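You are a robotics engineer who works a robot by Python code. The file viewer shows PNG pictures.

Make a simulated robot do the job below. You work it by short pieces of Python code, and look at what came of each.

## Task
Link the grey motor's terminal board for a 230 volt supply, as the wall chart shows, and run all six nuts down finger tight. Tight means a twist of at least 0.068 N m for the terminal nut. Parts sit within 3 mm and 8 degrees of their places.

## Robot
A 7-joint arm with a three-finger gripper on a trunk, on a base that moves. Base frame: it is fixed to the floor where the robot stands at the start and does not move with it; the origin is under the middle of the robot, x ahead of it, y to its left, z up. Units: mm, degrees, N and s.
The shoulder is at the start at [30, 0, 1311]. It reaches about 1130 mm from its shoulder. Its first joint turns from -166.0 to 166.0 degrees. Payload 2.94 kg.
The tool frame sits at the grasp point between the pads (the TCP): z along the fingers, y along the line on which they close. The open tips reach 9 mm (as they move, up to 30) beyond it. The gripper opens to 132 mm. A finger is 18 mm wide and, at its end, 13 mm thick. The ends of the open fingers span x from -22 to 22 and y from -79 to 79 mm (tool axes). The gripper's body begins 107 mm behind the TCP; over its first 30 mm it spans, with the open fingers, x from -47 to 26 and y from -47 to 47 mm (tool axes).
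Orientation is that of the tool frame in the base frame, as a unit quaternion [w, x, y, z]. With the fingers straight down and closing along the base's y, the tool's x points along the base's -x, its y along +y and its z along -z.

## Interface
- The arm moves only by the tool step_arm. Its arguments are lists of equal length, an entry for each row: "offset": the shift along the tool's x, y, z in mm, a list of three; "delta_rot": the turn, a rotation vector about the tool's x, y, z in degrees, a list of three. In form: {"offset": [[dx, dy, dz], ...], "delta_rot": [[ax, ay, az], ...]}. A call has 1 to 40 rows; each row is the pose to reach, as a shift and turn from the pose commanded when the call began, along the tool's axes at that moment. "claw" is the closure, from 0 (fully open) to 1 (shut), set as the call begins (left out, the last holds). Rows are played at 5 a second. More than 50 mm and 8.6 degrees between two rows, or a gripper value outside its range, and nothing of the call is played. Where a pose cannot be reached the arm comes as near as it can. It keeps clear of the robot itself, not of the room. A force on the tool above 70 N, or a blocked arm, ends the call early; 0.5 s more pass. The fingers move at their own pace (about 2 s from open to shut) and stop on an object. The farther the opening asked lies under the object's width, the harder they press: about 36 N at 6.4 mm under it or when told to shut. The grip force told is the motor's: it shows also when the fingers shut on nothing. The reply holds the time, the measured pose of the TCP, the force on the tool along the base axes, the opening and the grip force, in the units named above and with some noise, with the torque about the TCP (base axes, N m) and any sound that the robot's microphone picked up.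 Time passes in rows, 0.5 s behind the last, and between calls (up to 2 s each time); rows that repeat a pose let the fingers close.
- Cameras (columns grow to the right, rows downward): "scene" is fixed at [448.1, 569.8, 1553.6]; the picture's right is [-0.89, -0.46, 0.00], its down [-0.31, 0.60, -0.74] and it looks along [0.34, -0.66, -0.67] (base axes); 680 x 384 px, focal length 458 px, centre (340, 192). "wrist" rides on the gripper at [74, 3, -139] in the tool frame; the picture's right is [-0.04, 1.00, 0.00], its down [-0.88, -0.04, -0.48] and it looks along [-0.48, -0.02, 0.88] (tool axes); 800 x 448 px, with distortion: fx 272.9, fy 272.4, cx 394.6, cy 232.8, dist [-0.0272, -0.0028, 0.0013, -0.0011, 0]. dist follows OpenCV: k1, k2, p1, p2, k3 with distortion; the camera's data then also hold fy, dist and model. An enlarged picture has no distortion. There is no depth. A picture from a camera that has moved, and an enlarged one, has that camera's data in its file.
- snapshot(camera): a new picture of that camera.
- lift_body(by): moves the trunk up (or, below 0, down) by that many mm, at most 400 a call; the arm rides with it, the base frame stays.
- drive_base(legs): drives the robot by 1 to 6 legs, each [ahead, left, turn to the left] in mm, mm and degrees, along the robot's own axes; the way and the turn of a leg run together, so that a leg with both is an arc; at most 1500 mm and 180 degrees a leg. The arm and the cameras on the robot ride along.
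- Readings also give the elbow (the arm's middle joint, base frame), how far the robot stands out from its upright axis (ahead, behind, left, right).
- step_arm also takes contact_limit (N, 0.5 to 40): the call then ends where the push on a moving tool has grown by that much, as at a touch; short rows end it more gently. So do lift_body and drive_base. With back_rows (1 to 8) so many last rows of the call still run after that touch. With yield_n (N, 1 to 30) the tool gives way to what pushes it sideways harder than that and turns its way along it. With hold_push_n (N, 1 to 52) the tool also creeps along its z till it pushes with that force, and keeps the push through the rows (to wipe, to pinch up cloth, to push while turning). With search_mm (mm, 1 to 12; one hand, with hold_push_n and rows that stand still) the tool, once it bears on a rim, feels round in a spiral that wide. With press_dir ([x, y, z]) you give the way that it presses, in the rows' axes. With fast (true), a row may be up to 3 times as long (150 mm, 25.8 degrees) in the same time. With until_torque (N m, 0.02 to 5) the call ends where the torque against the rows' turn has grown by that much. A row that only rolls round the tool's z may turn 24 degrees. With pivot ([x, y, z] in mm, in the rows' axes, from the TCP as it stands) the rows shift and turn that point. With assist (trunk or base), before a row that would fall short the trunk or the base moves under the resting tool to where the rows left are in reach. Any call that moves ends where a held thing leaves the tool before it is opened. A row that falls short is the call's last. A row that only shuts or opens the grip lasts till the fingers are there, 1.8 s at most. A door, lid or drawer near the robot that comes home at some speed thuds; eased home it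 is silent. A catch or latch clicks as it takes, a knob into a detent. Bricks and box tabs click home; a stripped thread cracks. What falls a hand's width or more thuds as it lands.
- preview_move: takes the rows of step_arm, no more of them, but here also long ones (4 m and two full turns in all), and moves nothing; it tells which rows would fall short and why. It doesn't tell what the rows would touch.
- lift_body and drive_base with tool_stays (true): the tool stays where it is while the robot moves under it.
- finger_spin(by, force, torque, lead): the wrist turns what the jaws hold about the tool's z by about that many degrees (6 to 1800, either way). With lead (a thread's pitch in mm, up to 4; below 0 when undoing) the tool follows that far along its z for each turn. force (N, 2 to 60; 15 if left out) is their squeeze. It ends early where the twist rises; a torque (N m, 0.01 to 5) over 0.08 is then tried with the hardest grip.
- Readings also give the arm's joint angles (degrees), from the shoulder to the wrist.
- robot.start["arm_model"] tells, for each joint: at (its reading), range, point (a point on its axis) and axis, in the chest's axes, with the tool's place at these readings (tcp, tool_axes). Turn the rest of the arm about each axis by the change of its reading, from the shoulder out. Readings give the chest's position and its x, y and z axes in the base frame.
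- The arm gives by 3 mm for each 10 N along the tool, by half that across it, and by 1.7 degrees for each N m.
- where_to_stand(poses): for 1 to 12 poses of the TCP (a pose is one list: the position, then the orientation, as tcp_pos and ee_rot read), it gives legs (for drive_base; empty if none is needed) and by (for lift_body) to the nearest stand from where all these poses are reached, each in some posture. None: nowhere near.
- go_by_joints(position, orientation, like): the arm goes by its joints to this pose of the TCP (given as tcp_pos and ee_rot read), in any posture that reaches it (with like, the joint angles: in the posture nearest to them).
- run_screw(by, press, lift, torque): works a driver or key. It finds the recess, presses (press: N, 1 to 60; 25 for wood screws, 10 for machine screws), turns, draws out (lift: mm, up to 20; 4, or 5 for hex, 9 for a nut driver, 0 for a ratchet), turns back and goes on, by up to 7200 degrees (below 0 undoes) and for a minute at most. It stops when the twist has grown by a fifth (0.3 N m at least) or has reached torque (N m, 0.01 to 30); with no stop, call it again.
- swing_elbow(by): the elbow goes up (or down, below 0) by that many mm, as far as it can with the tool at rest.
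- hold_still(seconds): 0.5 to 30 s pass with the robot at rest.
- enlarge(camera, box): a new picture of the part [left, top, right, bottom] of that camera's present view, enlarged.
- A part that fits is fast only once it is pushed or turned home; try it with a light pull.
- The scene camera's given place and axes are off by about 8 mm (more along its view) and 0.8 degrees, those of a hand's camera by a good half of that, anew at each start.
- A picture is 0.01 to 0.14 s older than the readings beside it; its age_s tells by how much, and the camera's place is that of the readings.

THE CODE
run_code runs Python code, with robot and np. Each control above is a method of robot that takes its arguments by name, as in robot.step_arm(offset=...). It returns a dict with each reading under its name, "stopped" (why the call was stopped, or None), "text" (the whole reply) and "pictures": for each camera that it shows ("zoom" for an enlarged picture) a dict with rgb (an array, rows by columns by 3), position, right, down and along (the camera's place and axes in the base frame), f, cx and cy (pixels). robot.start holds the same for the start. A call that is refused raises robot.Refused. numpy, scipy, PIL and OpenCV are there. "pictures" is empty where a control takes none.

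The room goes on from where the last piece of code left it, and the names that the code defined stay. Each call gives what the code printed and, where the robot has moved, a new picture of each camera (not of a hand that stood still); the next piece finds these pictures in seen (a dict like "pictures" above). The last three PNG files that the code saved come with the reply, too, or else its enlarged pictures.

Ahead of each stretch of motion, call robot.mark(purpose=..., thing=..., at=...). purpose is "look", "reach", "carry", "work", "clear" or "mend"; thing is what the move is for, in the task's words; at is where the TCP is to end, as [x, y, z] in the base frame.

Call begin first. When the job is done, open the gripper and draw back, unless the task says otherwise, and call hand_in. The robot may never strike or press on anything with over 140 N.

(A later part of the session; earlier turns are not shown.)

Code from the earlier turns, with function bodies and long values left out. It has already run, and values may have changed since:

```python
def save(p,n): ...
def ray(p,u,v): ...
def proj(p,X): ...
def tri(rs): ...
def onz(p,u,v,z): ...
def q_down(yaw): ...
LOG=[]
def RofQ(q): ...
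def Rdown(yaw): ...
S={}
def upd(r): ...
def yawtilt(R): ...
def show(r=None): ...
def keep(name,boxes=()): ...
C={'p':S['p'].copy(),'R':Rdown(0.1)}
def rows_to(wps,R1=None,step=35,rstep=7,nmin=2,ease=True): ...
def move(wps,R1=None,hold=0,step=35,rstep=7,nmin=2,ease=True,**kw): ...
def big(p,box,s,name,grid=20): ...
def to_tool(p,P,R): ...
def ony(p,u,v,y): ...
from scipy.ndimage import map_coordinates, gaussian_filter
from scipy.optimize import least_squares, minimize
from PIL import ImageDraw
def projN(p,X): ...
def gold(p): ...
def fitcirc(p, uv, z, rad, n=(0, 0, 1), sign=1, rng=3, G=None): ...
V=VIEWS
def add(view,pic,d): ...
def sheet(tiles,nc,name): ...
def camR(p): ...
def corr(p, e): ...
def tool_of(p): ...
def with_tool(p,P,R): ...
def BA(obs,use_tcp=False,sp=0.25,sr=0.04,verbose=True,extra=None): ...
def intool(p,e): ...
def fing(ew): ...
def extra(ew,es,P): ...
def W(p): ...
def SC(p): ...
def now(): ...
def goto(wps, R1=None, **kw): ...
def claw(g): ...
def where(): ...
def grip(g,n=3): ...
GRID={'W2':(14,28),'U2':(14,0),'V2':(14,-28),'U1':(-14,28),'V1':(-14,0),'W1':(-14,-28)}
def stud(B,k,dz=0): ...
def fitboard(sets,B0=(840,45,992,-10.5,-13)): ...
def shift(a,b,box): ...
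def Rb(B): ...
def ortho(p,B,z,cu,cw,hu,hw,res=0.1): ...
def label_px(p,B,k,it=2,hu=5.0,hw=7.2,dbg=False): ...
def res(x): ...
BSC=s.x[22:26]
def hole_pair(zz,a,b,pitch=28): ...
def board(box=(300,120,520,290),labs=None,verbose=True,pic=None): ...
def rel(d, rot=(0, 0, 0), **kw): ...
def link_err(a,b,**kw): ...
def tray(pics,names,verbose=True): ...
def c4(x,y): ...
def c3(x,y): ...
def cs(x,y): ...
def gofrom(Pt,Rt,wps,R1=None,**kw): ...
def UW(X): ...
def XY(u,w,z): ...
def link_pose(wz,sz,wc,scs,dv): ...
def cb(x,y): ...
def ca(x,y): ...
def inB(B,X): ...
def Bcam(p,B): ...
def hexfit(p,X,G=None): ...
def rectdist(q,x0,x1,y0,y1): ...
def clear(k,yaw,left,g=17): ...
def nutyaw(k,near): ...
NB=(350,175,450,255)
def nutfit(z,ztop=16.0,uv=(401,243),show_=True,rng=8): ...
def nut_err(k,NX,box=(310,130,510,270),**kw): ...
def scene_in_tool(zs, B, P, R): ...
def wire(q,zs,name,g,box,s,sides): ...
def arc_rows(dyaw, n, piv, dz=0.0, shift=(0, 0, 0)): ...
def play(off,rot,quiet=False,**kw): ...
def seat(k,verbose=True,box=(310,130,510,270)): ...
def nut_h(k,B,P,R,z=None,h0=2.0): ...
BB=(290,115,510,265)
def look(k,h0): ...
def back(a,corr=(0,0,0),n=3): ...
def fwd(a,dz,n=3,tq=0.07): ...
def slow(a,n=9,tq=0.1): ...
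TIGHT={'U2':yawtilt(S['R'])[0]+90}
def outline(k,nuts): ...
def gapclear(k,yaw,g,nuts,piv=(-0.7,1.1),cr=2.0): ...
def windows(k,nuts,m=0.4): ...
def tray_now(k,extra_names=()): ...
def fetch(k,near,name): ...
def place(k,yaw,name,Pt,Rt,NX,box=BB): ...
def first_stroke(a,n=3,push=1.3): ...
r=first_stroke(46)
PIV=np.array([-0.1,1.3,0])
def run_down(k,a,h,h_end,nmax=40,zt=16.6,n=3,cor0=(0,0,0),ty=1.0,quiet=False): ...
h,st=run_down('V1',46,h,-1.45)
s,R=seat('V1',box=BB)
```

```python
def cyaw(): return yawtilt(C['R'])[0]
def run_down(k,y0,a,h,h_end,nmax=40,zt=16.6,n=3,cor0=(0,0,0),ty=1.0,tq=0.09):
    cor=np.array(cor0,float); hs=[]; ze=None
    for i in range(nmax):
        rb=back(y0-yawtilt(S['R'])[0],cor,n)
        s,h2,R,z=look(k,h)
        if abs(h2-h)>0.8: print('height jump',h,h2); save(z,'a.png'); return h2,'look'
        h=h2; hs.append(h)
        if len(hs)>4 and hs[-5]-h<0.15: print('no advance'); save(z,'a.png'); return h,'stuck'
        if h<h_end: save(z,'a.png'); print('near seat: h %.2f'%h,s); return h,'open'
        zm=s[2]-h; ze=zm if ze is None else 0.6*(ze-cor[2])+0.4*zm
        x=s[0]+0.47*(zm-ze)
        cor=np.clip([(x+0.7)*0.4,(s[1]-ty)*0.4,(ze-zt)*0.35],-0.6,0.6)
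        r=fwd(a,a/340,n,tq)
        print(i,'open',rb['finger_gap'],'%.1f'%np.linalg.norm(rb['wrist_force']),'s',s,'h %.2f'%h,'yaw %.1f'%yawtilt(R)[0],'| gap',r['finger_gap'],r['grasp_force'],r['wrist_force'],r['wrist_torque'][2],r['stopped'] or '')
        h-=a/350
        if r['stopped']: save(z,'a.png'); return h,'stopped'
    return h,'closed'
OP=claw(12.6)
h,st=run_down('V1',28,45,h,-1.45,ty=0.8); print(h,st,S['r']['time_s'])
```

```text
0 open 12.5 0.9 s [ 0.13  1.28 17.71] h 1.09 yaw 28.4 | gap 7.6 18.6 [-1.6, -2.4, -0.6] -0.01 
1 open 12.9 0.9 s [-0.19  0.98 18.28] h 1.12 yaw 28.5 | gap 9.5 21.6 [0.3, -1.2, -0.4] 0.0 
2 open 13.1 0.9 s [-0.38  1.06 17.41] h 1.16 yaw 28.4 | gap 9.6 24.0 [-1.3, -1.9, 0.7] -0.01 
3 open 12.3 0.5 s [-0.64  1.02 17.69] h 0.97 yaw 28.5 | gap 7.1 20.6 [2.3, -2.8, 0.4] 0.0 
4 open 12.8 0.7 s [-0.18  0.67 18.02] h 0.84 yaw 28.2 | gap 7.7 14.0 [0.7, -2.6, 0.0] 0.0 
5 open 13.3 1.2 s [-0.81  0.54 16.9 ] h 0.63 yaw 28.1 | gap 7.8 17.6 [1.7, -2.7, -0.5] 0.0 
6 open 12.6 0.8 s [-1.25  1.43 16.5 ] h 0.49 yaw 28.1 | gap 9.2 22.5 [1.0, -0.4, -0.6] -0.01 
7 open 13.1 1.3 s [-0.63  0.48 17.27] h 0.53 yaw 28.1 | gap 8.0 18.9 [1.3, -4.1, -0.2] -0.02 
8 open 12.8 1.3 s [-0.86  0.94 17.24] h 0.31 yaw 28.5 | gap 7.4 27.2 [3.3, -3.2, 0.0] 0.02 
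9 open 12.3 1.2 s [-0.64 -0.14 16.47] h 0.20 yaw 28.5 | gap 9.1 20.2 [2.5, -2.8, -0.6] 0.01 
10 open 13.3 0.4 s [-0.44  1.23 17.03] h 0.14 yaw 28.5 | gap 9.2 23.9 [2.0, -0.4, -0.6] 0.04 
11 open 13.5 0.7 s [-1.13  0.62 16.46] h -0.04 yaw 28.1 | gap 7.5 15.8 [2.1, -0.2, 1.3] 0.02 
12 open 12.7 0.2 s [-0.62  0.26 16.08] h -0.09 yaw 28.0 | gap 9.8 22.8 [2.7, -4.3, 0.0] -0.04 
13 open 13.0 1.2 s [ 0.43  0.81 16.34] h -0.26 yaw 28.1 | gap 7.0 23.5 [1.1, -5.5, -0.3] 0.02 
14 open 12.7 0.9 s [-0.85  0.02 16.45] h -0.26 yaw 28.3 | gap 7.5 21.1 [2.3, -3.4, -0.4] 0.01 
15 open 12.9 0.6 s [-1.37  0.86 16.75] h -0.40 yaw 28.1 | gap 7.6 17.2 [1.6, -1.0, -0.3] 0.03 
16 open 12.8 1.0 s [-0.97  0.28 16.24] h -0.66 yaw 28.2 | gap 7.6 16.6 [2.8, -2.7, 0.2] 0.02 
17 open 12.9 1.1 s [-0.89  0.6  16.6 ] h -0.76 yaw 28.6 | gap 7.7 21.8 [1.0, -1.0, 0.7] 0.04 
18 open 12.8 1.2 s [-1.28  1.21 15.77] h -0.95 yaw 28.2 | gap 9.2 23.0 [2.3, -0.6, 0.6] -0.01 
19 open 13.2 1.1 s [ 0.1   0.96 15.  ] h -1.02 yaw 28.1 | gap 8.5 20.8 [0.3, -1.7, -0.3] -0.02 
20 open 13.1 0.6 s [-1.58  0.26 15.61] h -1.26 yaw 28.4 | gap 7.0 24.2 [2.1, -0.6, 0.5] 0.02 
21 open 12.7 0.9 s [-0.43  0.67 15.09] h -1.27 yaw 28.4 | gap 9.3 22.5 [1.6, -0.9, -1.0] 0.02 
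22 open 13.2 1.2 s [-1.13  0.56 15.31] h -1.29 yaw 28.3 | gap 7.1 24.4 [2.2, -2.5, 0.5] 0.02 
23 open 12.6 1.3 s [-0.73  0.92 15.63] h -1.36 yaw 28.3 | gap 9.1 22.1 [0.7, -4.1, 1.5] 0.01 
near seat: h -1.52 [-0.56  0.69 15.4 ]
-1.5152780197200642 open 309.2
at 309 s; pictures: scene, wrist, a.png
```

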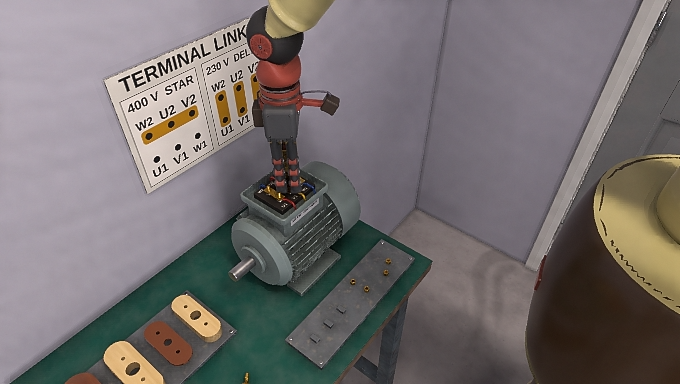

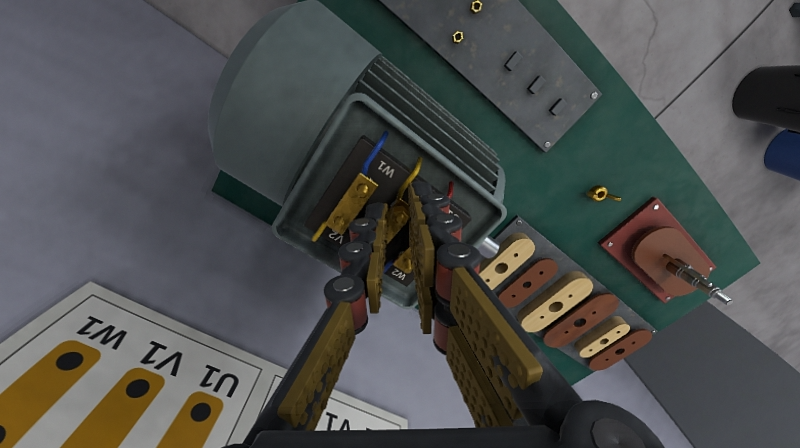

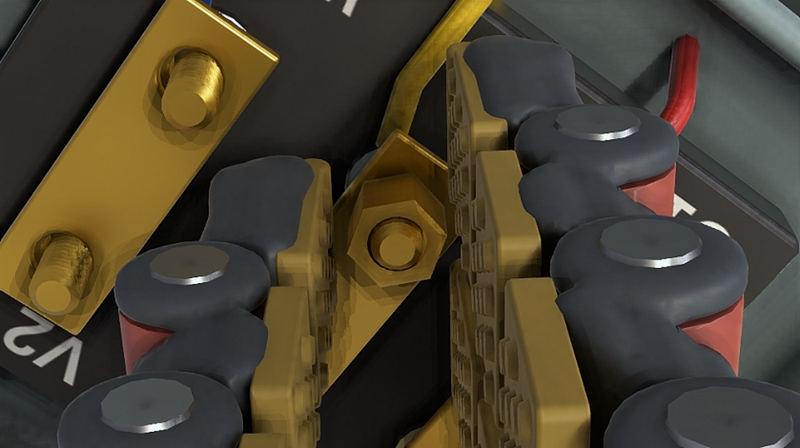

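```python
def finish(k,y0,a,h,goal=0.14,ymin=None):
    ymin=y0-a if ymin is None else ymin
    for i in range(5):
        r=slow(a,n=int(np.ceil(a/6)))
        if r['stopped'] or r['wrist_torque'][2]>0.07:
            while yawtilt(S['R'])[0]-3>ymin-0.5:
                stp=6 if (S['r']['wrist_torque'][2]<0.05 and yawtilt(S['R'])[0]-6>ymin) else 3
                o,ro=arc_rows(stp,3,PIV); r=play(o,ro,until_torque=0.25)
                if r['wrist_torque'][2]>=goal: return True
        back(y0-yawtilt(S['R'])[0],n=3); s,h,R,z=look(k,h-0.1); print('h %.2f'%h,s)
    return False
print(finish('V1',28,45,h))
z=robot.enlarge(camera='wrist',box=[350,185,450,285]); z=robot.enlarge(camera='scene',box=[255,160,315,205])
```

```text
turned 44.6 gap 9.3 35.8 [1.7, -1.9, -0.3] [-0.04, -0.04, 0.01] None
h -1.70 [-0.31  0.7  14.8 ]
turned 44.8 gap 7.2 36.2 [1.7, -4.4, 0.2] [-0.15, 0.02, 0.06] None
h -1.71 [-0.12  0.57 14.71]
turned 18.4 gap 7.7 35.9 [-0.5, -3.5, 0.6] [-0.06, 0.06, 0.02] stopped in row 5: the torque grew by the amount asked; the commanded pose is now the measured one
t 324.2 p [832.4, 46.1, 1003.5] yaw/tilt [ 3.78  0.37 -0.68] F [1.0, -1.9, -0.2] T [-0.07, 0.05, 0.09] gap 7.6 gf 36.0 stop None
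t 324.9 p [832.5, 46.1, 1003.5] yaw/tilt [ 1.03  0.24 -0.69] F [-1.1, -2.6, 0.5] T [-0.05, -0.01, 0.13] gap 7.6 gf 36.1 stop None
t 325.8 p [832.4, 46.0, 1003.5] yaw/tilt [-2.52  0.1  -0.8 ] F [1.7, -3.5, 0.9] T [-0.13, 0.06, 0.1] gap 7.6 gf 35.6 stop None
t 326.5 p [832.3, 45.9, 1003.5] yaw/tilt [-5.05  0.2  -0.58] F [0.3, -2.0, -0.6] T [-0.15, 0.04, 0.14] gap 7.6 gf 35.8 stop None
True
at 326 s; pictures: scene, wrist, 525_zoom.png, 531_zoom.png, 532_zoom.png
```

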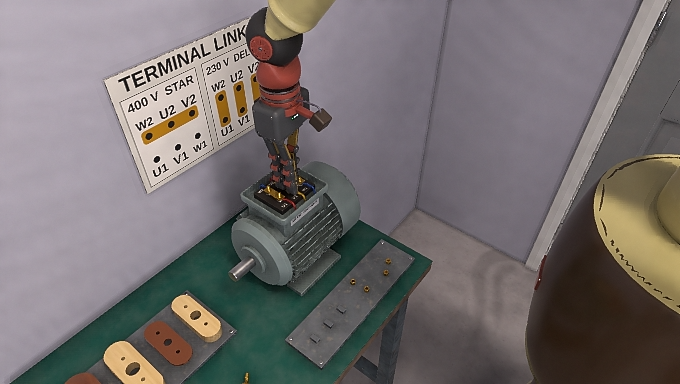

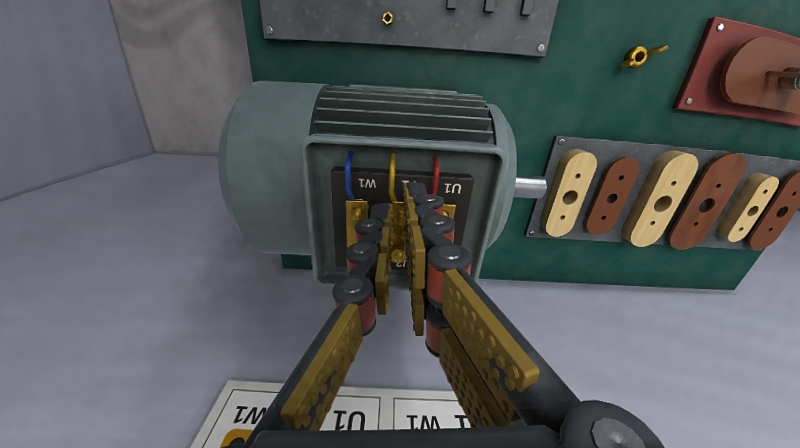

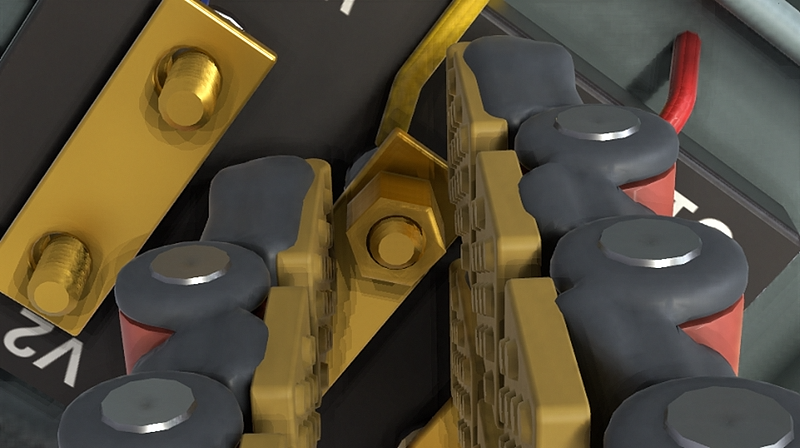

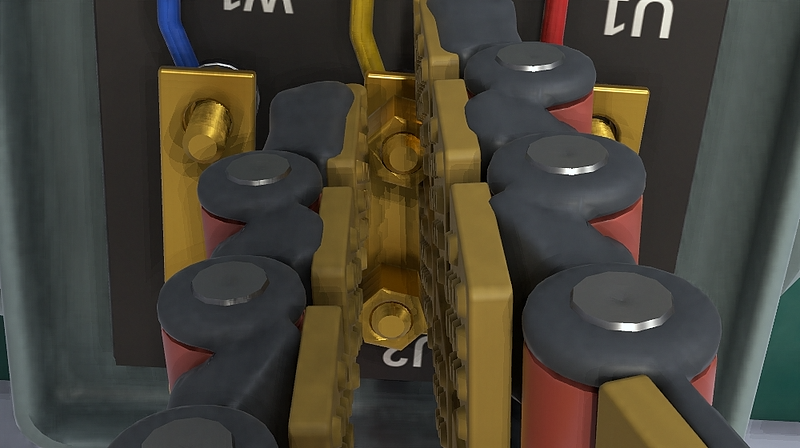

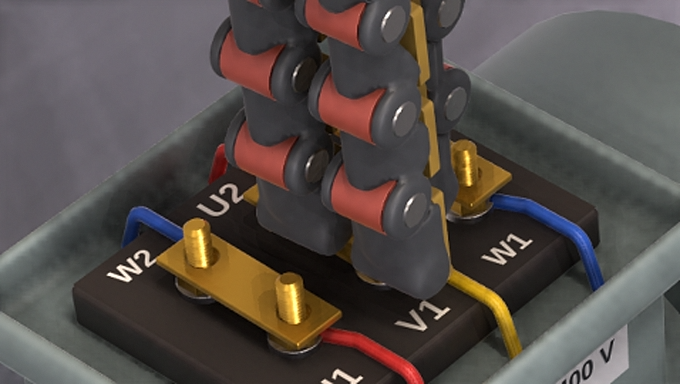

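```python
o,ro=arc_rows(5,4,PIV); r=play(o,ro,until_torque=0.25)
zhold=robot.enlarge(camera='wrist',box=[350,185,450,285])['pictures']['zoom']
yh=yawtilt(S['R'])[0]
robot.mark(purpose='clear',thing='second nut',at=(S['p']+[0,0,30]).tolist())
r=play([[0,0,0],[0,0,-8],[0,0,-19],[0,0,-30]],[[0,0,0]]*4,claw=claw(11.5))
v=keep('v28',[('wrist',[350,165,450,265]),('scene',[255,160,315,205])])
def hexang(p,X,dbg=None):
    """angle of the flats' normal (mod 60) from the top face's six edges"""
    G=gaussian_filter(p['rgb'].astype(float)[...,:2].mean(2),0.8)
    def sc(a):
        ph=np.radians(a[0])+np.arange(6)*np.pi/3; v=0
        for f in ph:
            n=np.array([np.cos(f),np.sin(f),0]); t=np.array([-n[1],n[0],0])
            Q=X+[a[1],a[2],0]+n*4.9+np.outer(np.linspace(-2.5,2.5,15),t)
            v+=np.sqrt(abs(np.mean(map_coordinates(G,projN(p,Q-0.2*n).T[::-1],order=1)-map_coordinates(G,projN(p,Q+0.2*n).T[::-1],order=1))))
        return -v
    b=min((sc([a,x,y]),a,x,y) for a in range(0,60,2) for x in(-.2,0,.2) for y in(-.2,0,.2))
    return minimize(sc,b[1:],method='Nelder-Mead',options={'initial_simplex':np.array(b[1:])+np.r_[[[0,0,0]],np.diag([1.5,.1,.1])]}).x
def drawhex(p,X,a,im,box,s):
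    d=ImageDraw.Draw(im); ph=np.radians(a[0]+30+60*np.arange(6))
    for q in projN(p,X+[a[1],a[2],0]+5.7*np.c_[np.cos(ph),np.sin(ph),0*ph]):
        x,y=(q-box[:2]+.5)*s; d.ellipse([x-2,y-2,x+2,y+2],outline=(255,0,0))
q=Bcam(SC(V['v28']['z'][1]),BSC); box=(220,120,440,270); im=big(V['v28']['z'][1],box,5,'a.png')
for k in('U2','V1'):
    X=np.array([*GRID[k],-1.7]); a=hexang(q,X); print(k,'scene: world angle',(a[0]-10.2)%60,a); drawhex(q,X,a,im,box,5)
im.save('a.png')
q=Bcam(SC(V['v27']['z'][1]),BSC); print('U2 just after release',(hexang(q,np.array([14,0,-1.7]))[0]-10.2)%60,'hand',TIGHT['U2']%60,'| V1 hand',(yh+90)%60)
```

```text
t 327.5 p [832.3, 46.0, 1003.5] yaw/tilt [-10.44  -0.04  -0.46] F [-0.7, -3.3, 0.1] T [-0.13, -0.05, 0.14] gap 7.6 gf 35.8 stop None
t 328.9 p [831.0, 45.0, 1033.2] yaw/tilt [-10.56   0.31  -0.37] F [-0.6, -0.3, 0.4] T [0.01, -0.03, -0.01] gap 11.5 gf 0.0 stop None
U2 scene: world angle 36.87526791897058 [47.08 -0.34  0.39]
V1 scene: world angle 29.06680137884371 [39.27 -0.08  0.23]
U2 just after release 38.64922165710685 hand 35.12829711727235 | V1 hand 19.559110640900016
at 329 s; pictures: scene, wrist, a.png
```

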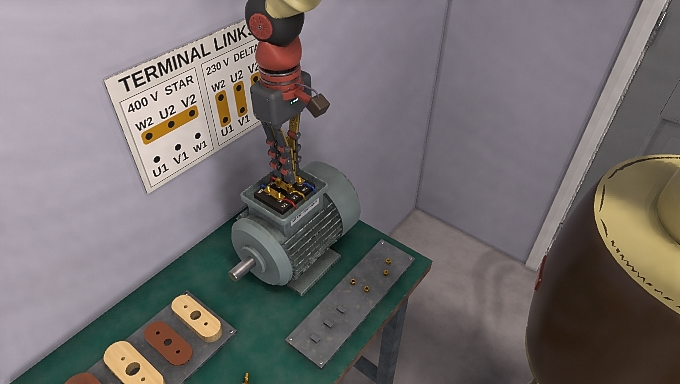

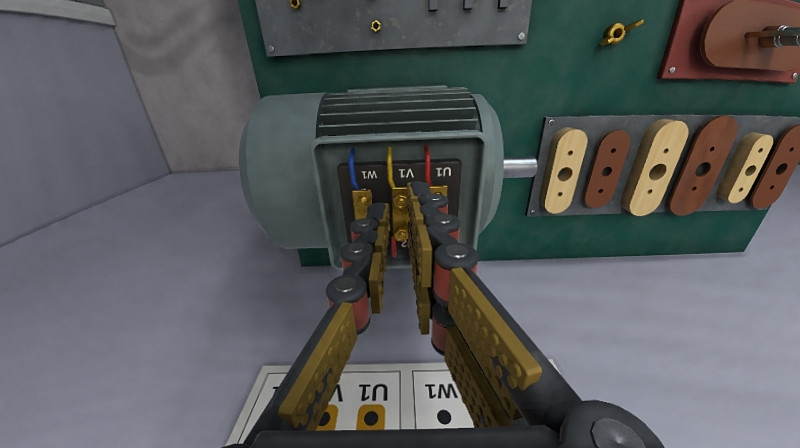

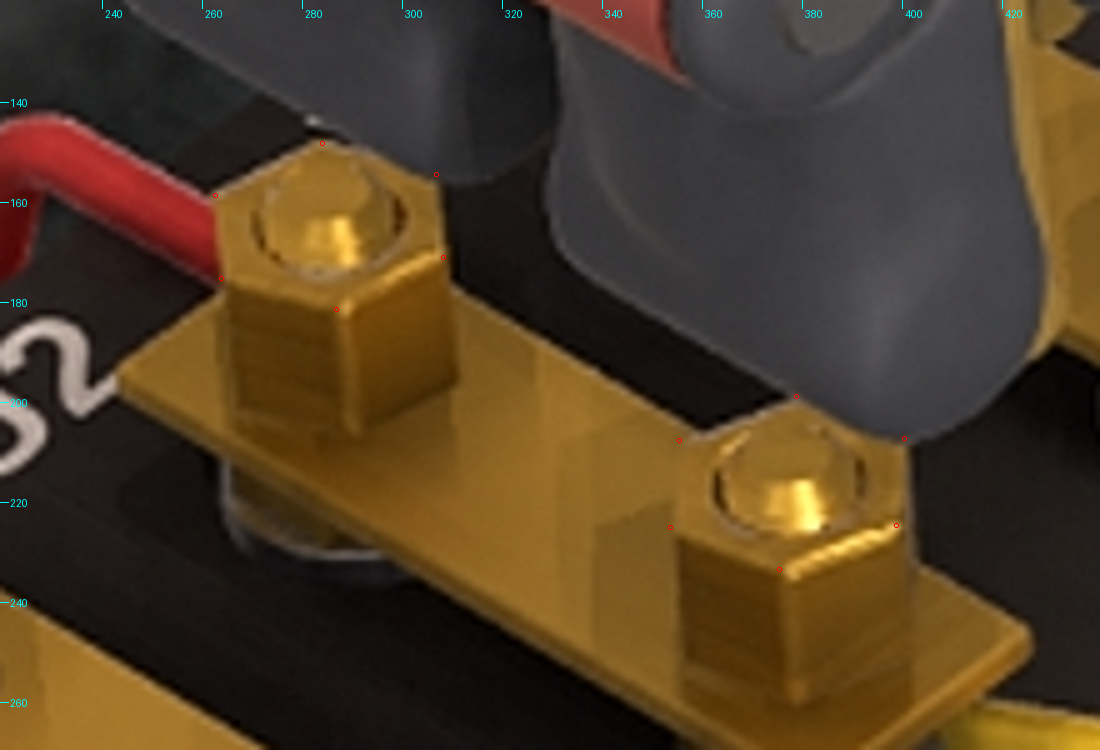

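```python
ks=set()
for l in LOG: ks|=set(l.keys())
print(ks)
for l in LOG:
    for line in l['text'].split('\n'):
        if any(w in line.lower() for w in('sound','heard','crack','click','thud','microph')): print(l['time_s'],line)
TIGHT={'U2':38,'V1':30}
def best(k,nuts,a=60,lo=-160,hi=160):
    ys=np.arange(lo,hi+1); c=np.array([min(gapclear(k,y,12.9,nuts,piv=(-0.7,0.7)),gapclear(k,y,7.2,nuts,piv=(-0.7,1.3))) for y in ys])
    w=[(round(c[i:i+a+1].min(),2),round(float(np.mean(np.minimum(c[i:i+a+1],2))),2),int(ys[i+a])) for i in range(len(ys)-a)]
    return sorted(w,reverse=True)[:3],ys,c
for k in('U1','W2','W1','V2'):
    b,ys,c=best(k,TIGHT); print(k,b); print('   ',{int(y):round(float(x),1) for y,x in zip(ys[::5],c[::5]) if x>0})
```

```text
{'tcp_pos', 'trunk travel left (down, up)', 'stopped in row 4', 'wrist_force', 'finger_gap', 'grasp_force', 'stopped in row 6', 'stands out', 'elbow', 'stopped', 'joint angles', 'stopped in row 5', 'text', 'chest position', 'stopped in row 10', 'robot x, y, heading', 'chest axes', 'ee_rot', 'time_s', 'stopped in row 8', 'wrist_torque', "joints allow a turn about the tool's z of", 'mean force'}
U1 [(np.float64(0.87), 1.87, 79), (np.float64(0.86), 1.87, 78), (np.float64(0.86), 1.86, 77)]
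    {-105: 0.4, -100: 1.5, -95: 3.1, -90: 4.8, -85: 5.3, -80: 4.5, -75: 3.6, -70: 2.5, -65: 1.1, -35: 0.4, -30: 1.3, -25: 1.3, -20: 1.8, -15: 2.2, -10: 2.4, -5: 2.5, 0: 2.4, 5: 1.8, 10: 1.3, 15: 1.0, 20: 0.9, 25: 1.8, 30: 3.2, 35: 4.7, 40: 6.2, 45: 5.3, 50: 4.3, 55: 3.7, 60: 3.6, 65: 3.9, 70: 3.6, 75: 2.0, 80: 0.8, 85: 0.3, 145: 0.9, 150: 1.8, 155: 2.6, 160: 3.2}
W2 [(np.float64(2.18), 2.0, -39), (np.float64(2.04), 2.0, -38), (np.float64(1.9), 2.0, -37)]
    {-105: 0.5, -100: 1.9, -95: 3.4, -90: 4.4, -85: 3.9, -80: 3.3, -75: 3.2, -70: 3.7, -65: 4.5, -60: 5.7, -55: 5.4, -50: 4.1, -45: 3.2, -40: 2.4, -35: 1.6, -30: 1.1, -25: 1.2, -20: 1.7, -15: 2.0, -10: 2.2, -5: 2.2, 0: 1.8, 5: 1.2, 10: 0.5, 45: 1.2, 50: 2.5, 55: 3.7, 60: 4.6, 65: 5.3, 70: 3.6, 75: 2.2, 80: 1.2, 85: 0.3, 145: 0.4, 150: 1.3, 155: 2.1, 160: 2.6}
W1 [(np.float64(2.02), 2.0, 142), (np.float64(1.92), 2.0, 143), (np.float64(1.85), 2.0, 144)]
    {-135: 1.2, -130: 2.5, -125: 3.7, -120: 4.6, -115: 5.3, -110: 3.6, -105: 2.0, -100: 0.8, -95: 0.3, -35: 0.4, -30: 1.3, -25: 2.1, -20: 2.6, -15: 3.1, -10: 3.8, -5: 3.9, 0: 3.8, 5: 3.0, 10: 2.1, 15: 1.0, 75: 0.4, 80: 1.5, 85: 3.1, 90: 4.4, 95: 3.9, 100: 3.3, 105: 3.2, 110: 3.6, 115: 4.5, 120: 5.7, 125: 5.2, 130: 3.8, 135: 2.9, 140: 2.2, 145: 1.8, 150: 1.4, 155: 1.3, 160: 1.8}
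V2 [(np.float64(0.98), 1.91, -99), (np.float64(0.91), 1.91, -100), (np.float64(0.85), 1.91, -98)]
    {-160: 0.9, -155: 2.1, -150: 3.5, -145: 5.0, -140: 6.5, -135: 5.3, -130: 4.3, -125: 3.7, -120: 3.6, -115: 3.9, -110: 3.6, -105: 2.2, -100: 1.2, -95: 0.3, -40: 0.1, -35: 1.0, -30: 1.9, -25: 2.6, -20: 3.1, -15: 3.4, -10: 3.3, -5: 2.3, 0: 1.8, 5: 1.2, 10: 0.5, 75: 0.5, 80: 1.9, 85: 3.4, 90: 5.0, 95: 5.3, 100: 4.5, 105: 3.6, 110: 2.5, 115: 1.1, 145: 0.4, 150: 1.1, 155: 1.2, 160: 1.7}
at 329 s; pictures: none, as the robot has not moved
```

```python
Pt,Rt,NX=fetch('n5',17,'third nut')
d=place('U1',77,'third nut',Pt,Rt,NX,box=(290,110,510,265))
z=robot.enlarge(camera='wrist',box=list(NB))['pictures']['zoom']; nutfit(z,NX[2])
```

```text
yaw 17.266561135773294 clear 14.675498916762006
t 331.8 p [661.9, 54.2, 820.0] yaw/tilt [17.25 -0.21 -0.15] F [-0.5, 0.7, 0.2] T [0.0, -0.05, -0.03] gap 17.4 gf 0.1 stop None
['n1', 'n2', 'n5', 's1', 's2', 's3'] corr [-0.6  -0.53 -0.63] res [0.8 0.1 1.1 1.7 1.9 0.4] nut in tool [ 1.14 -0.97 36.36]
t 333.1 p [659.8, 51.9, 802.0] yaw/tilt [17.25 -0.21 -0.15] F [-1.0, 0.0, -0.1] T [0.01, 0.02, 0.01] gap 17.4 gf 0.0 stop None
['n1', 'n2', 'n5', 's1', 's2', 's3'] corr [-0.47 -0.44 -0.68] res [1.1 0.7 0.7 1.2 1.6 1.4] nut in tool [-0.03  1.12 16.87]
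t 334.7 p [659.4, 51.4, 801.7] yaw/tilt [17.25 -0.1  -0.13] F [-0.7, -0.7, 1.0] T [-0.01, 0.01, -0.01] gap 6.9 gf 28.6 stop None
nut hole [-0.86  1.22 16.87] r 3.35
t 337.9 p [838.8, 70.5, 1021.6] yaw/tilt [76.68  0.02  0.16] F [-0.1, -0.1, 0.5] T [0.01, 0.02, 0.01] gap 6.9 gf 28.0 stop None
nut hole [-0.86  1.28 16.87] r 3.34
labels ['W1', 'V1', 'V2', 'U2', 'W2'] B [848.01  45.02 987.94 -10.16] res mm 0.11861230591328674
U1 in tool [-3.64  1.96 33.55] delta (z: gap under nut) [-2.77  0.74  8.68] tilt [76.7   0.08  0.23]
t 338.7 p [841.1, 73.9, 1014.4] yaw/tilt [77.18  0.02  0.16] F [-0.4, -0.8, 0.5] T [-0.02, 0.0, -0.02] gap 6.9 gf 27.5 stop None
labels ['W1', 'V1', 'V2', 'U2', 'W2'] B [847.22  43.63 988.32 -10.16] res mm 0.08567411437388256
U1 in tool [-0.37  1.49 26.07] delta (z: gap under nut) [0.49 0.28 1.2 ] tilt [77.21  0.03  0.18]
t 340.5 p [839.8, 73.9, 1007.3] yaw/tilt [77.25  0.09  0.07] F [-1.2, -2.6, 2.8] T [-0.07, 0.0, 0.01] gap 6.9 gf 27.8 stop None
labels ['W1', 'V1', 'V2', 'U2', 'W2'] B [848.37  44.39 988.58 -10.19] res mm 0.0933369035725153
U1 in tool [-0.98  1.37 19.55] delta (z: gap under nut) [-0.12  0.15 -5.31] tilt [77.16  0.05  0.05]
nut hole [-0.77  1.26 16.87] r 3.33
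at 341 s; pictures: scene, wrist, a.png
```

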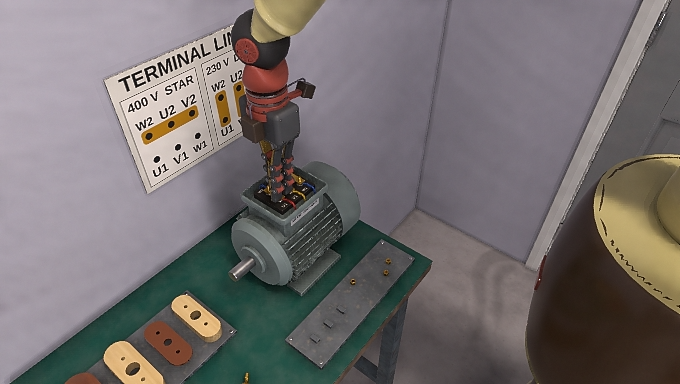

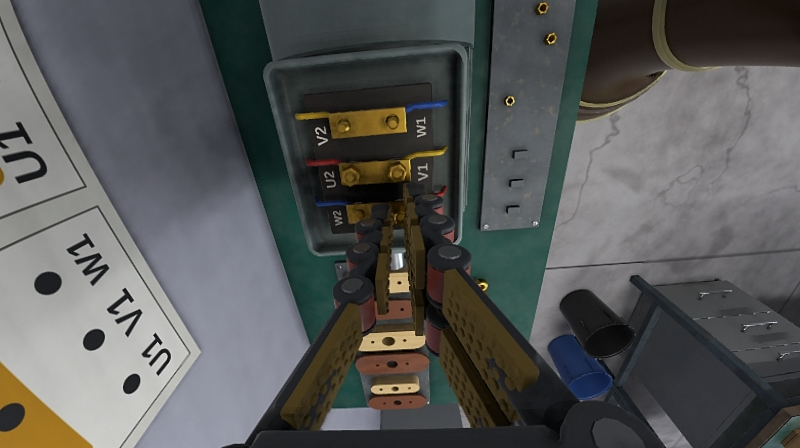

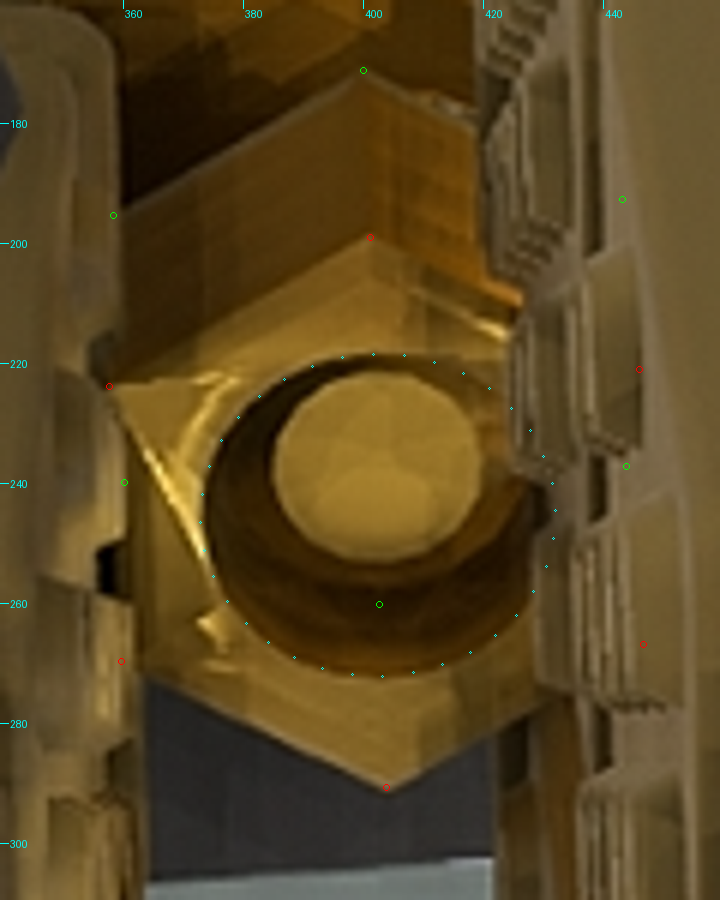

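```python
robot.mark(purpose='work',thing='third nut',at=(S['p']-[0,0,4]).tolist())
BB=(290,105,510,255); PIV=np.array([-0.25,1.2,0])
o,ro=arc_rows(60,3,PIV,dz=0.3,shift=C['R'].inv().apply([-0.15,-0.35,0])); r=play(o,ro,until_torque=0.08)
assert r['stopped'] is None
h,st=run_down('U1',76,60,2.15,-1.45,cor0=(0,0.4,-0.7),ty=0.8); print(h,st,S['r']['time_s'])
```

```text
t 341.6 p [839.1, 71.5, 1007.3] yaw/tilt [16.91  0.02 -0.11] F [-0.3, -1.1, 3.3] T [-0.06, -0.05, -0.02] gap 6.9 gf 27.4 stop None
0 open 12.7 1.1 s [-0.95  1.28 19.33] h 2.06 yaw 76.6 | gap 7.0 23.5 [2.4, -2.8, 0.4] 0.01 
1 open 12.8 0.3 s [-0.58  0.2  19.23] h 1.81 yaw 76.9 | gap 7.2 23.7 [2.7, -3.2, -0.2] 0.03 
2 open 12.8 0.5 s [ 0.03  0.46 18.12] h 1.75 yaw 77.0 | gap 7.3 22.4 [3.4, -3.7, 1.0] 0.06 
3 open 12.8 0.7 s [-0.83  0.63 18.11] h 1.52 yaw 76.5 | gap 7.1 22.7 [2.0, -1.6, 2.3] -0.01 
4 open 12.9 1.2 s [-0.68  0.62 17.74] h 1.32 yaw 76.1 | gap 7.4 23.3 [2.1, -2.1, 0.4] 0.0 
5 open 12.8 0.6 s [-0.65  0.48 18.1 ] h 1.15 yaw 76.4 | gap 7.3 23.7 [2.1, -1.6, -0.2] 0.04 
6 open 12.8 0.7 s [-0.3   1.48 18.18] h 0.99 yaw 76.4 | gap 7.3 21.9 [1.9, -0.8, -0.8] 0.0 
7 open 12.9 0.2 s [-0.89  0.85 17.54] h 0.93 yaw 76.4 | gap 7.4 24.7 [3.2, -0.7, -0.2] -0.02 
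8 open 12.7 1.2 s [-0.58  0.92 17.09] h 0.70 yaw 76.5 | gap 7.2 21.9 [1.9, -0.6, -0.7] -0.02 
9 open 12.6 0.4 s [-0.99  1.12 16.68] h 0.54 yaw 76.2 | gap 7.2 23.9 [2.5, -1.2, 0.3] -0.01 
10 open 12.7 0.5 s [-0.5   0.24 16.35] h 0.46 yaw 76.4 | gap 7.1 23.0 [2.2, -1.3, -0.6] -0.05 
11 open 12.7 0.9 s [-0.67  0.93 16.86] h 0.26 yaw 76.3 | gap 7.2 23.4 [0.1, -1.9, 0.6] 0.01 
12 open 12.9 0.9 s [-0.6   1.45 16.48] h 0.06 yaw 76.5 | gap 7.1 23.5 [1.9, -0.9, -0.5] 0.0 
13 open 12.6 0.8 s [-0.61  0.83 16.57] h -0.10 yaw 76.4 | gap 7.2 20.9 [2.3, -2.6, -0.9] -0.01 
14 open 12.8 0.8 s [-1.6   0.51 16.16] h -0.32 yaw 76.4 | gap 7.4 22.1 [3.4, -3.7, -0.4] 0.02 
15 open 12.6 1.0 s [-0.39  0.38 15.94] h -0.52 yaw 76.1 | gap 7.4 22.8 [3.3, -3.9, -0.4] -0.02 
16 open 12.8 0.9 s [-0.74  0.7  15.45] h -0.67 yaw 76.8 | gap 7.2 24.0 [2.1, -3.5, -0.3] -0.01 
17 open 12.7 1.1 s [-0.85  0.78 15.57] h -0.83 yaw 76.2 | gap 7.4 24.4 [1.4, -1.4, -0.2] -0.02 
18 open 12.7 0.9 s [-0.77  0.25 15.31] h -0.94 yaw 76.6 | gap 7.4 20.1 [2.2, -3.5, -0.6] 0.01 
19 open 12.8 0.5 s [ 0.16  0.7  15.58] h -1.12 yaw 76.5 | gap 7.1 23.6 [1.1, -4.6, 0.7] -0.03 
20 open 12.9 0.4 s [-1.47  1.47 15.24] h -1.34 yaw 76.3 | gap 7.3 21.4 [0.7, -1.1, -0.4] 0.02 
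21 open 12.9 1.3 s [-0.5   1.09 14.91] h -1.41 yaw 76.7 | gap 7.2 19.3 [1.6, -1.6, 0.3] 0.07 
near seat: h -1.46 [-0.37  0.89 15.36]
-1.463513555614247 open 426.5
at 426 s; pictures: scene, wrist, a.png
```

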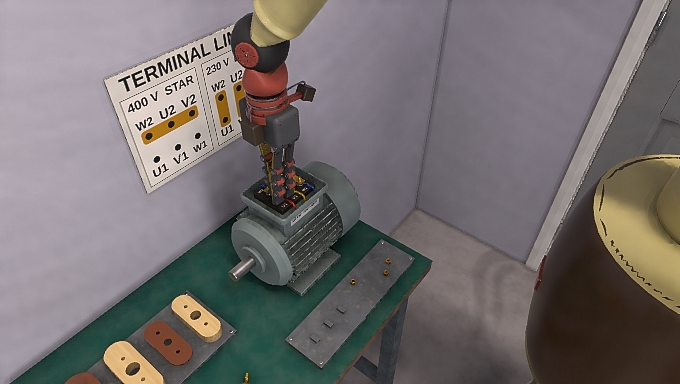

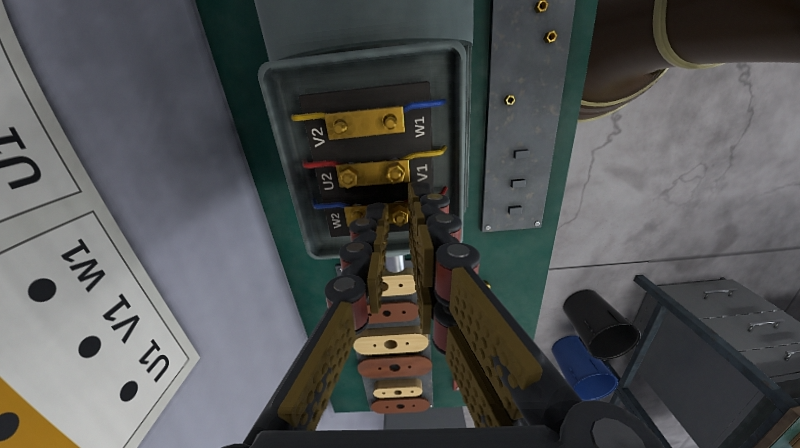

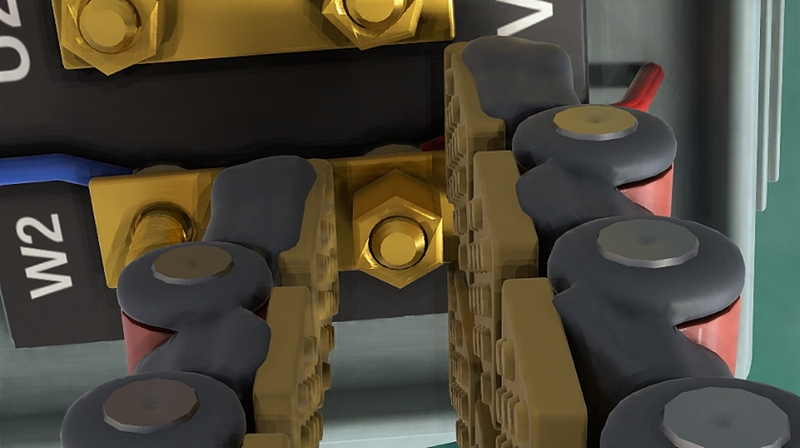

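```python
ok=finish('U1',76,60,h,goal=0.15,ymin=-12); print(ok)
z=robot.enlarge(camera='wrist',box=list(NB))
```

```text
turned 59.5 gap 7.1 36.2 [2.6, -1.0, 0.1] [-0.09, 0.02, 0.1] None
t 432.3 p [837.8, 73.0, 1002.5] yaw/tilt [13.78  0.03 -0.23] F [2.3, -1.7, -1.0] T [-0.13, -0.09, 0.09] gap 7.1 gf 35.5 stop None
t 433.0 p [837.7, 73.1, 1002.5] yaw/tilt [11.02  0.03 -0.34] F [3.1, -1.6, 0.0] T [0.0, -0.08, 0.08] gap 7.1 gf 35.6 stop None
t 433.8 p [837.5, 73.0, 1002.5] yaw/tilt [ 7.8   0.24 -0.21] F [3.7, -3.7, 0.3] T [-0.16, -0.15, 0.1] gap 7.1 gf 36.3 stop None
t 434.6 p [837.5, 73.0, 1002.5] yaw/tilt [ 4.7   0.12 -0.22] F [3.3, -2.4, -0.7] T [-0.03, -0.15, 0.05] gap 7.1 gf 35.9 stop None
t 435.3 p [837.4, 73.0, 1002.5] yaw/tilt [ 1.95  0.12 -0.46] F [4.8, -5.4, 0.2] T [-0.08, 0.0, 0.11] gap 7.1 gf 36.0 stop None
t 436.1 p [837.3, 73.0, 1002.5] yaw/tilt [-1.26  0.22 -0.46] F [3.3, -1.8, -0.7] T [-0.12, -0.13, 0.06] gap 7.1 gf 35.9 stop None
t 436.9 p [837.3, 73.0, 1002.5] yaw/tilt [-4.24  0.1  -0.46] F [3.6, -1.4, -0.5] T [-0.02, -0.01, 0.05] gap 7.1 gf 35.8 stop None
t 437.8 p [837.8, 71.9, 1001.9] yaw/tilt [-7.45  0.08 -0.46] F [2.8, -3.2, 0.2] T [-0.14, -0.13, 0.09] gap 7.1 gf 36.3 stop None
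t 438.6 p [837.7, 71.9, 1001.9] yaw/tilt [-10.33   0.1   -0.12] F [3.8, -3.9, -0.2] T [-0.19, -0.07, 0.14] gap 7.1 gf 36.1 stop None
Traceback (most recent call last):
  File "code80", line 1, in <module>
    ok=finish('U1',76,60,h,goal=0.15,ymin=-12); print(ok)
  File "code75", line 10, in finish
    back(y0-yawtilt(S['R'])[0],n=3); s,h,R,z=look(k,h-0.1); print('h %.2f'%h,s)
    ~~~~^^^^^^^^^^^^^^^^^^^^^^^^^^^
  File "code63", line 7, in back
    return play([[0,0,0]]+o,[[0,0,0]]+ro,claw=OP,quiet=True)
  File "code60", line 9, in play
    r=upd(robot.step_arm(offset=off,delta_rot=rot,**kw))
          ~~~~~~~~~~~~~~^^^^^^^^^^^^^^^^^^^^^^^^^^^^^^^
Refused: row 2 steps farther than a row can; nothing moved
at 439 s; pictures: scene, wrist
```

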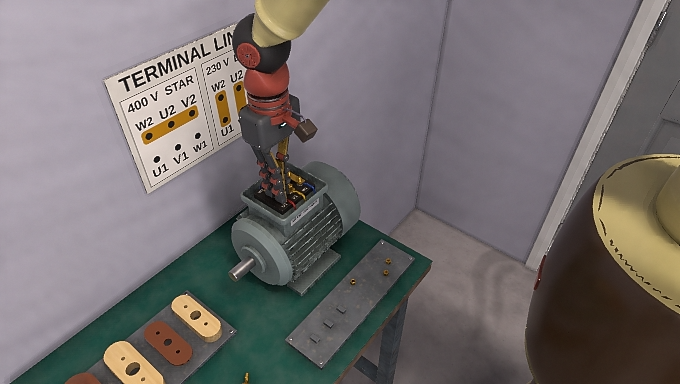

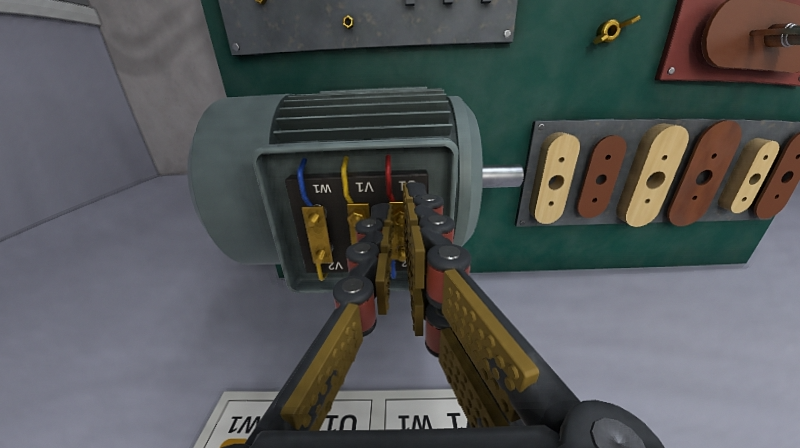

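```python
print([(y,round(gapclear('U1',y,7.1,TIGHT,piv=(-0.7,1.3)),1)) for y in(-10,-15,-20,-25,-30)])
for i in range(4):
    o,ro=arc_rows(3.5,2,PIV,shift=C['R'].inv().apply([0.15,-0.15,0])); r=play(o,ro,until_torque=0.25)
    if r['stopped'] or r['wrist_torque'][2]>=0.19: break
B,P,R,_=board(box=(270,150,500,290)); print(nut_h('U1',B,P,R,h0=-1.7)[:2])
```

```text
[(-10, np.float64(4.1)), (-15, np.float64(3.1)), (-20, np.float64(2.6)), (-25, np.float64(2.1)), (-30, np.float64(1.3))]
t 439.3 p [837.6, 71.9, 1001.9] yaw/tilt [-13.67   0.2   -0.25] F [4.1, -3.0, 0.5] T [-0.09, -0.12, 0.09] gap 7.1 gf 36.1 stop None
t 440.1 p [837.5, 71.9, 1001.9] yaw/tilt [-17.36   0.19  -0.26] F [3.5, -1.7, -0.7] T [0.0, -0.04, 0.1] gap 7.1 gf 35.8 stop None
t 440.6 p [837.5, 71.9, 1001.9] yaw/tilt [-20.39   0.07  -0.25] F [2.4, -0.9, 0.0] T [-0.06, -0.02, 0.17] gap 7.1 gf 35.9 stop None
t 441.4 p [837.4, 72.0, 1001.9] yaw/tilt [-24.24   0.15  -0.38] F [1.5, -0.5, -0.3] T [0.03, -0.11, 0.13] gap 7.1 gf 36.4 stop None
labels ['W1', 'V1'] B [846.57  43.89 988.92 -10.18] res mm 0.00787090815356974
(np.float64(-1.7834289217566006), np.float64(3.3627159937802538))
at 441 s; pictures: scene, wrist, 680_zoom.png, 681_zoom.png
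```

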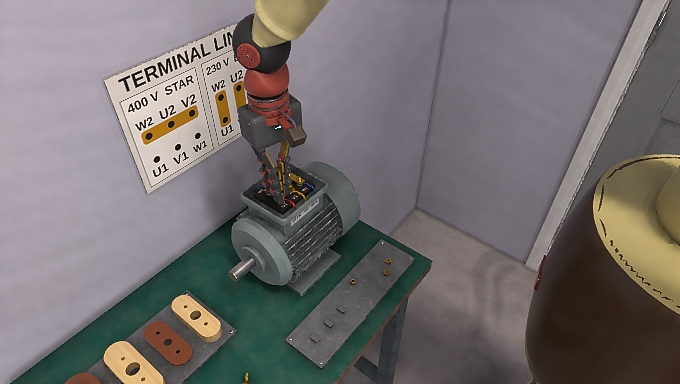

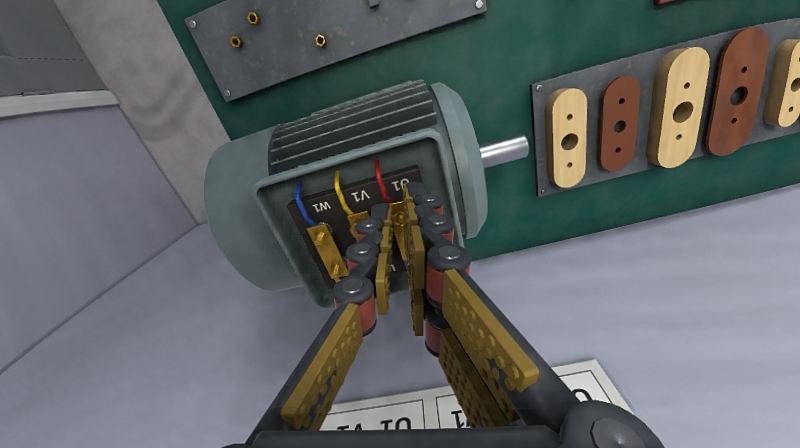

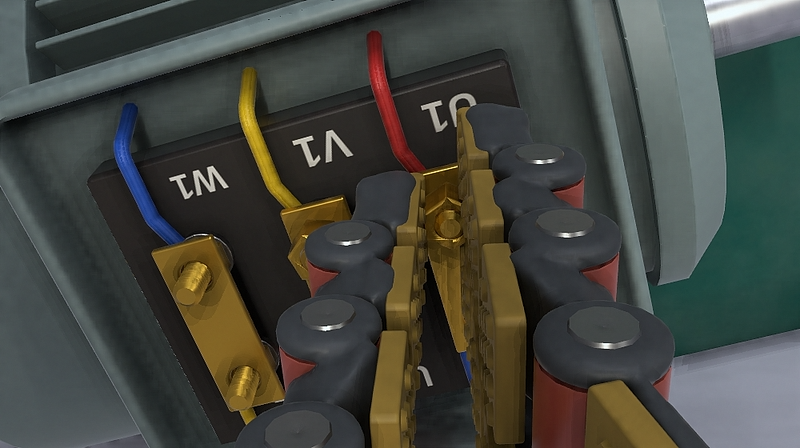

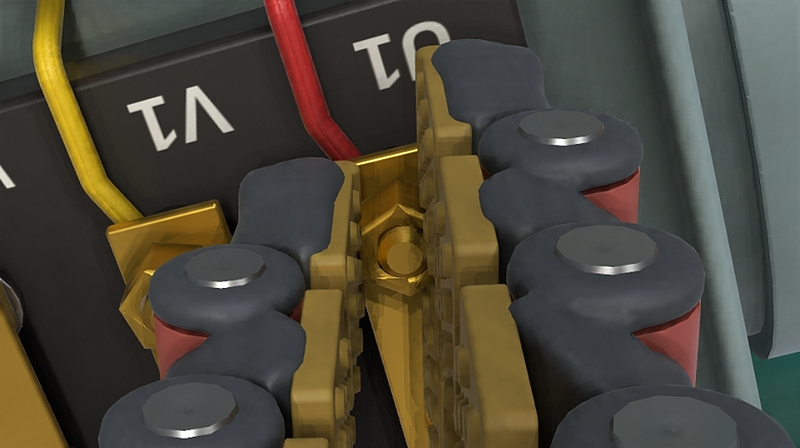

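```python
zh=robot.enlarge(camera='wrist',box=list(NB))['pictures']['zoom']; yh=yawtilt(S['R'])[0]
robot.mark(purpose='clear',thing='third nut',at=(S['p']+[0,0,14]).tolist())
r=play([[0,0,0],[0,0,-6],[0,0,-14]],[[0,0,0]]*3,claw=claw(11.5))
B,P,R,_=board(box=(270,140,500,280)); z=robot.enlarge(camera='wrist',box=list(NB))['pictures']['zoom']
a=hexang(W(z),stud(B,'U1',-1.8)); print('U1 hex',a,'hand',(yh+90)%60); TIGHT['U1']=a[0]
box=(300,130,500,300); im=big(z,box,4,'a.png'); drawhex(W(z),stud(B,'U1',-1.8),a,im,box,4); im.save('a.png')
print([(y,round(gapclear('U2',y,12.9,TIGHT,piv=(-0.7,0.8)),1),round(gapclear('U2',y,7.2,TIGHT,piv=(-0.7,1.3)),1)) for y in(7,4,2,0,-2,-4,-6,-10,-30,-40,-45,-50)])
```

```text
t 443.0 p [838.0, 72.4, 1016.1] yaw/tilt [-24.37  -0.14  -0.09] F [0.3, 0.5, -0.6] T [-0.03, 0.0, 0.03] gap 12.4 gf 0.0 stop None
labels ['W1', 'V1', 'U1'] B [848.48  41.91 987.68 -10.13] res mm 0.01015333495202199
U1 hex [10.43  0.01  0.18] hand 5.761735217099286
[(7, np.float64(-1.8), np.float64(-1.8)), (4, np.float64(-0.9), np.float64(-1.4)), (2, np.float64(-0.4), np.float64(-1.2)), (0, np.float64(0.3), np.float64(-1.0)), (-2, np.float64(0.8), np.float64(-0.8)), (-4, np.float64(1.5), np.float64(-0.4)), (-6, np.float64(2.1), np.float64(0.2)), (-10, np.float64(3.4), np.float64(1.2)), (-30, np.float64(3.5), np.float64(5.8)), (-40, np.float64(2.6), np.float64(5.9)), (-45, np.float64(1.3), np.float64(4.7)), (-50, np.float64(-0.1), np.float64(3.2))]
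at 443 s; pictures: scene, wrist, a.png
```

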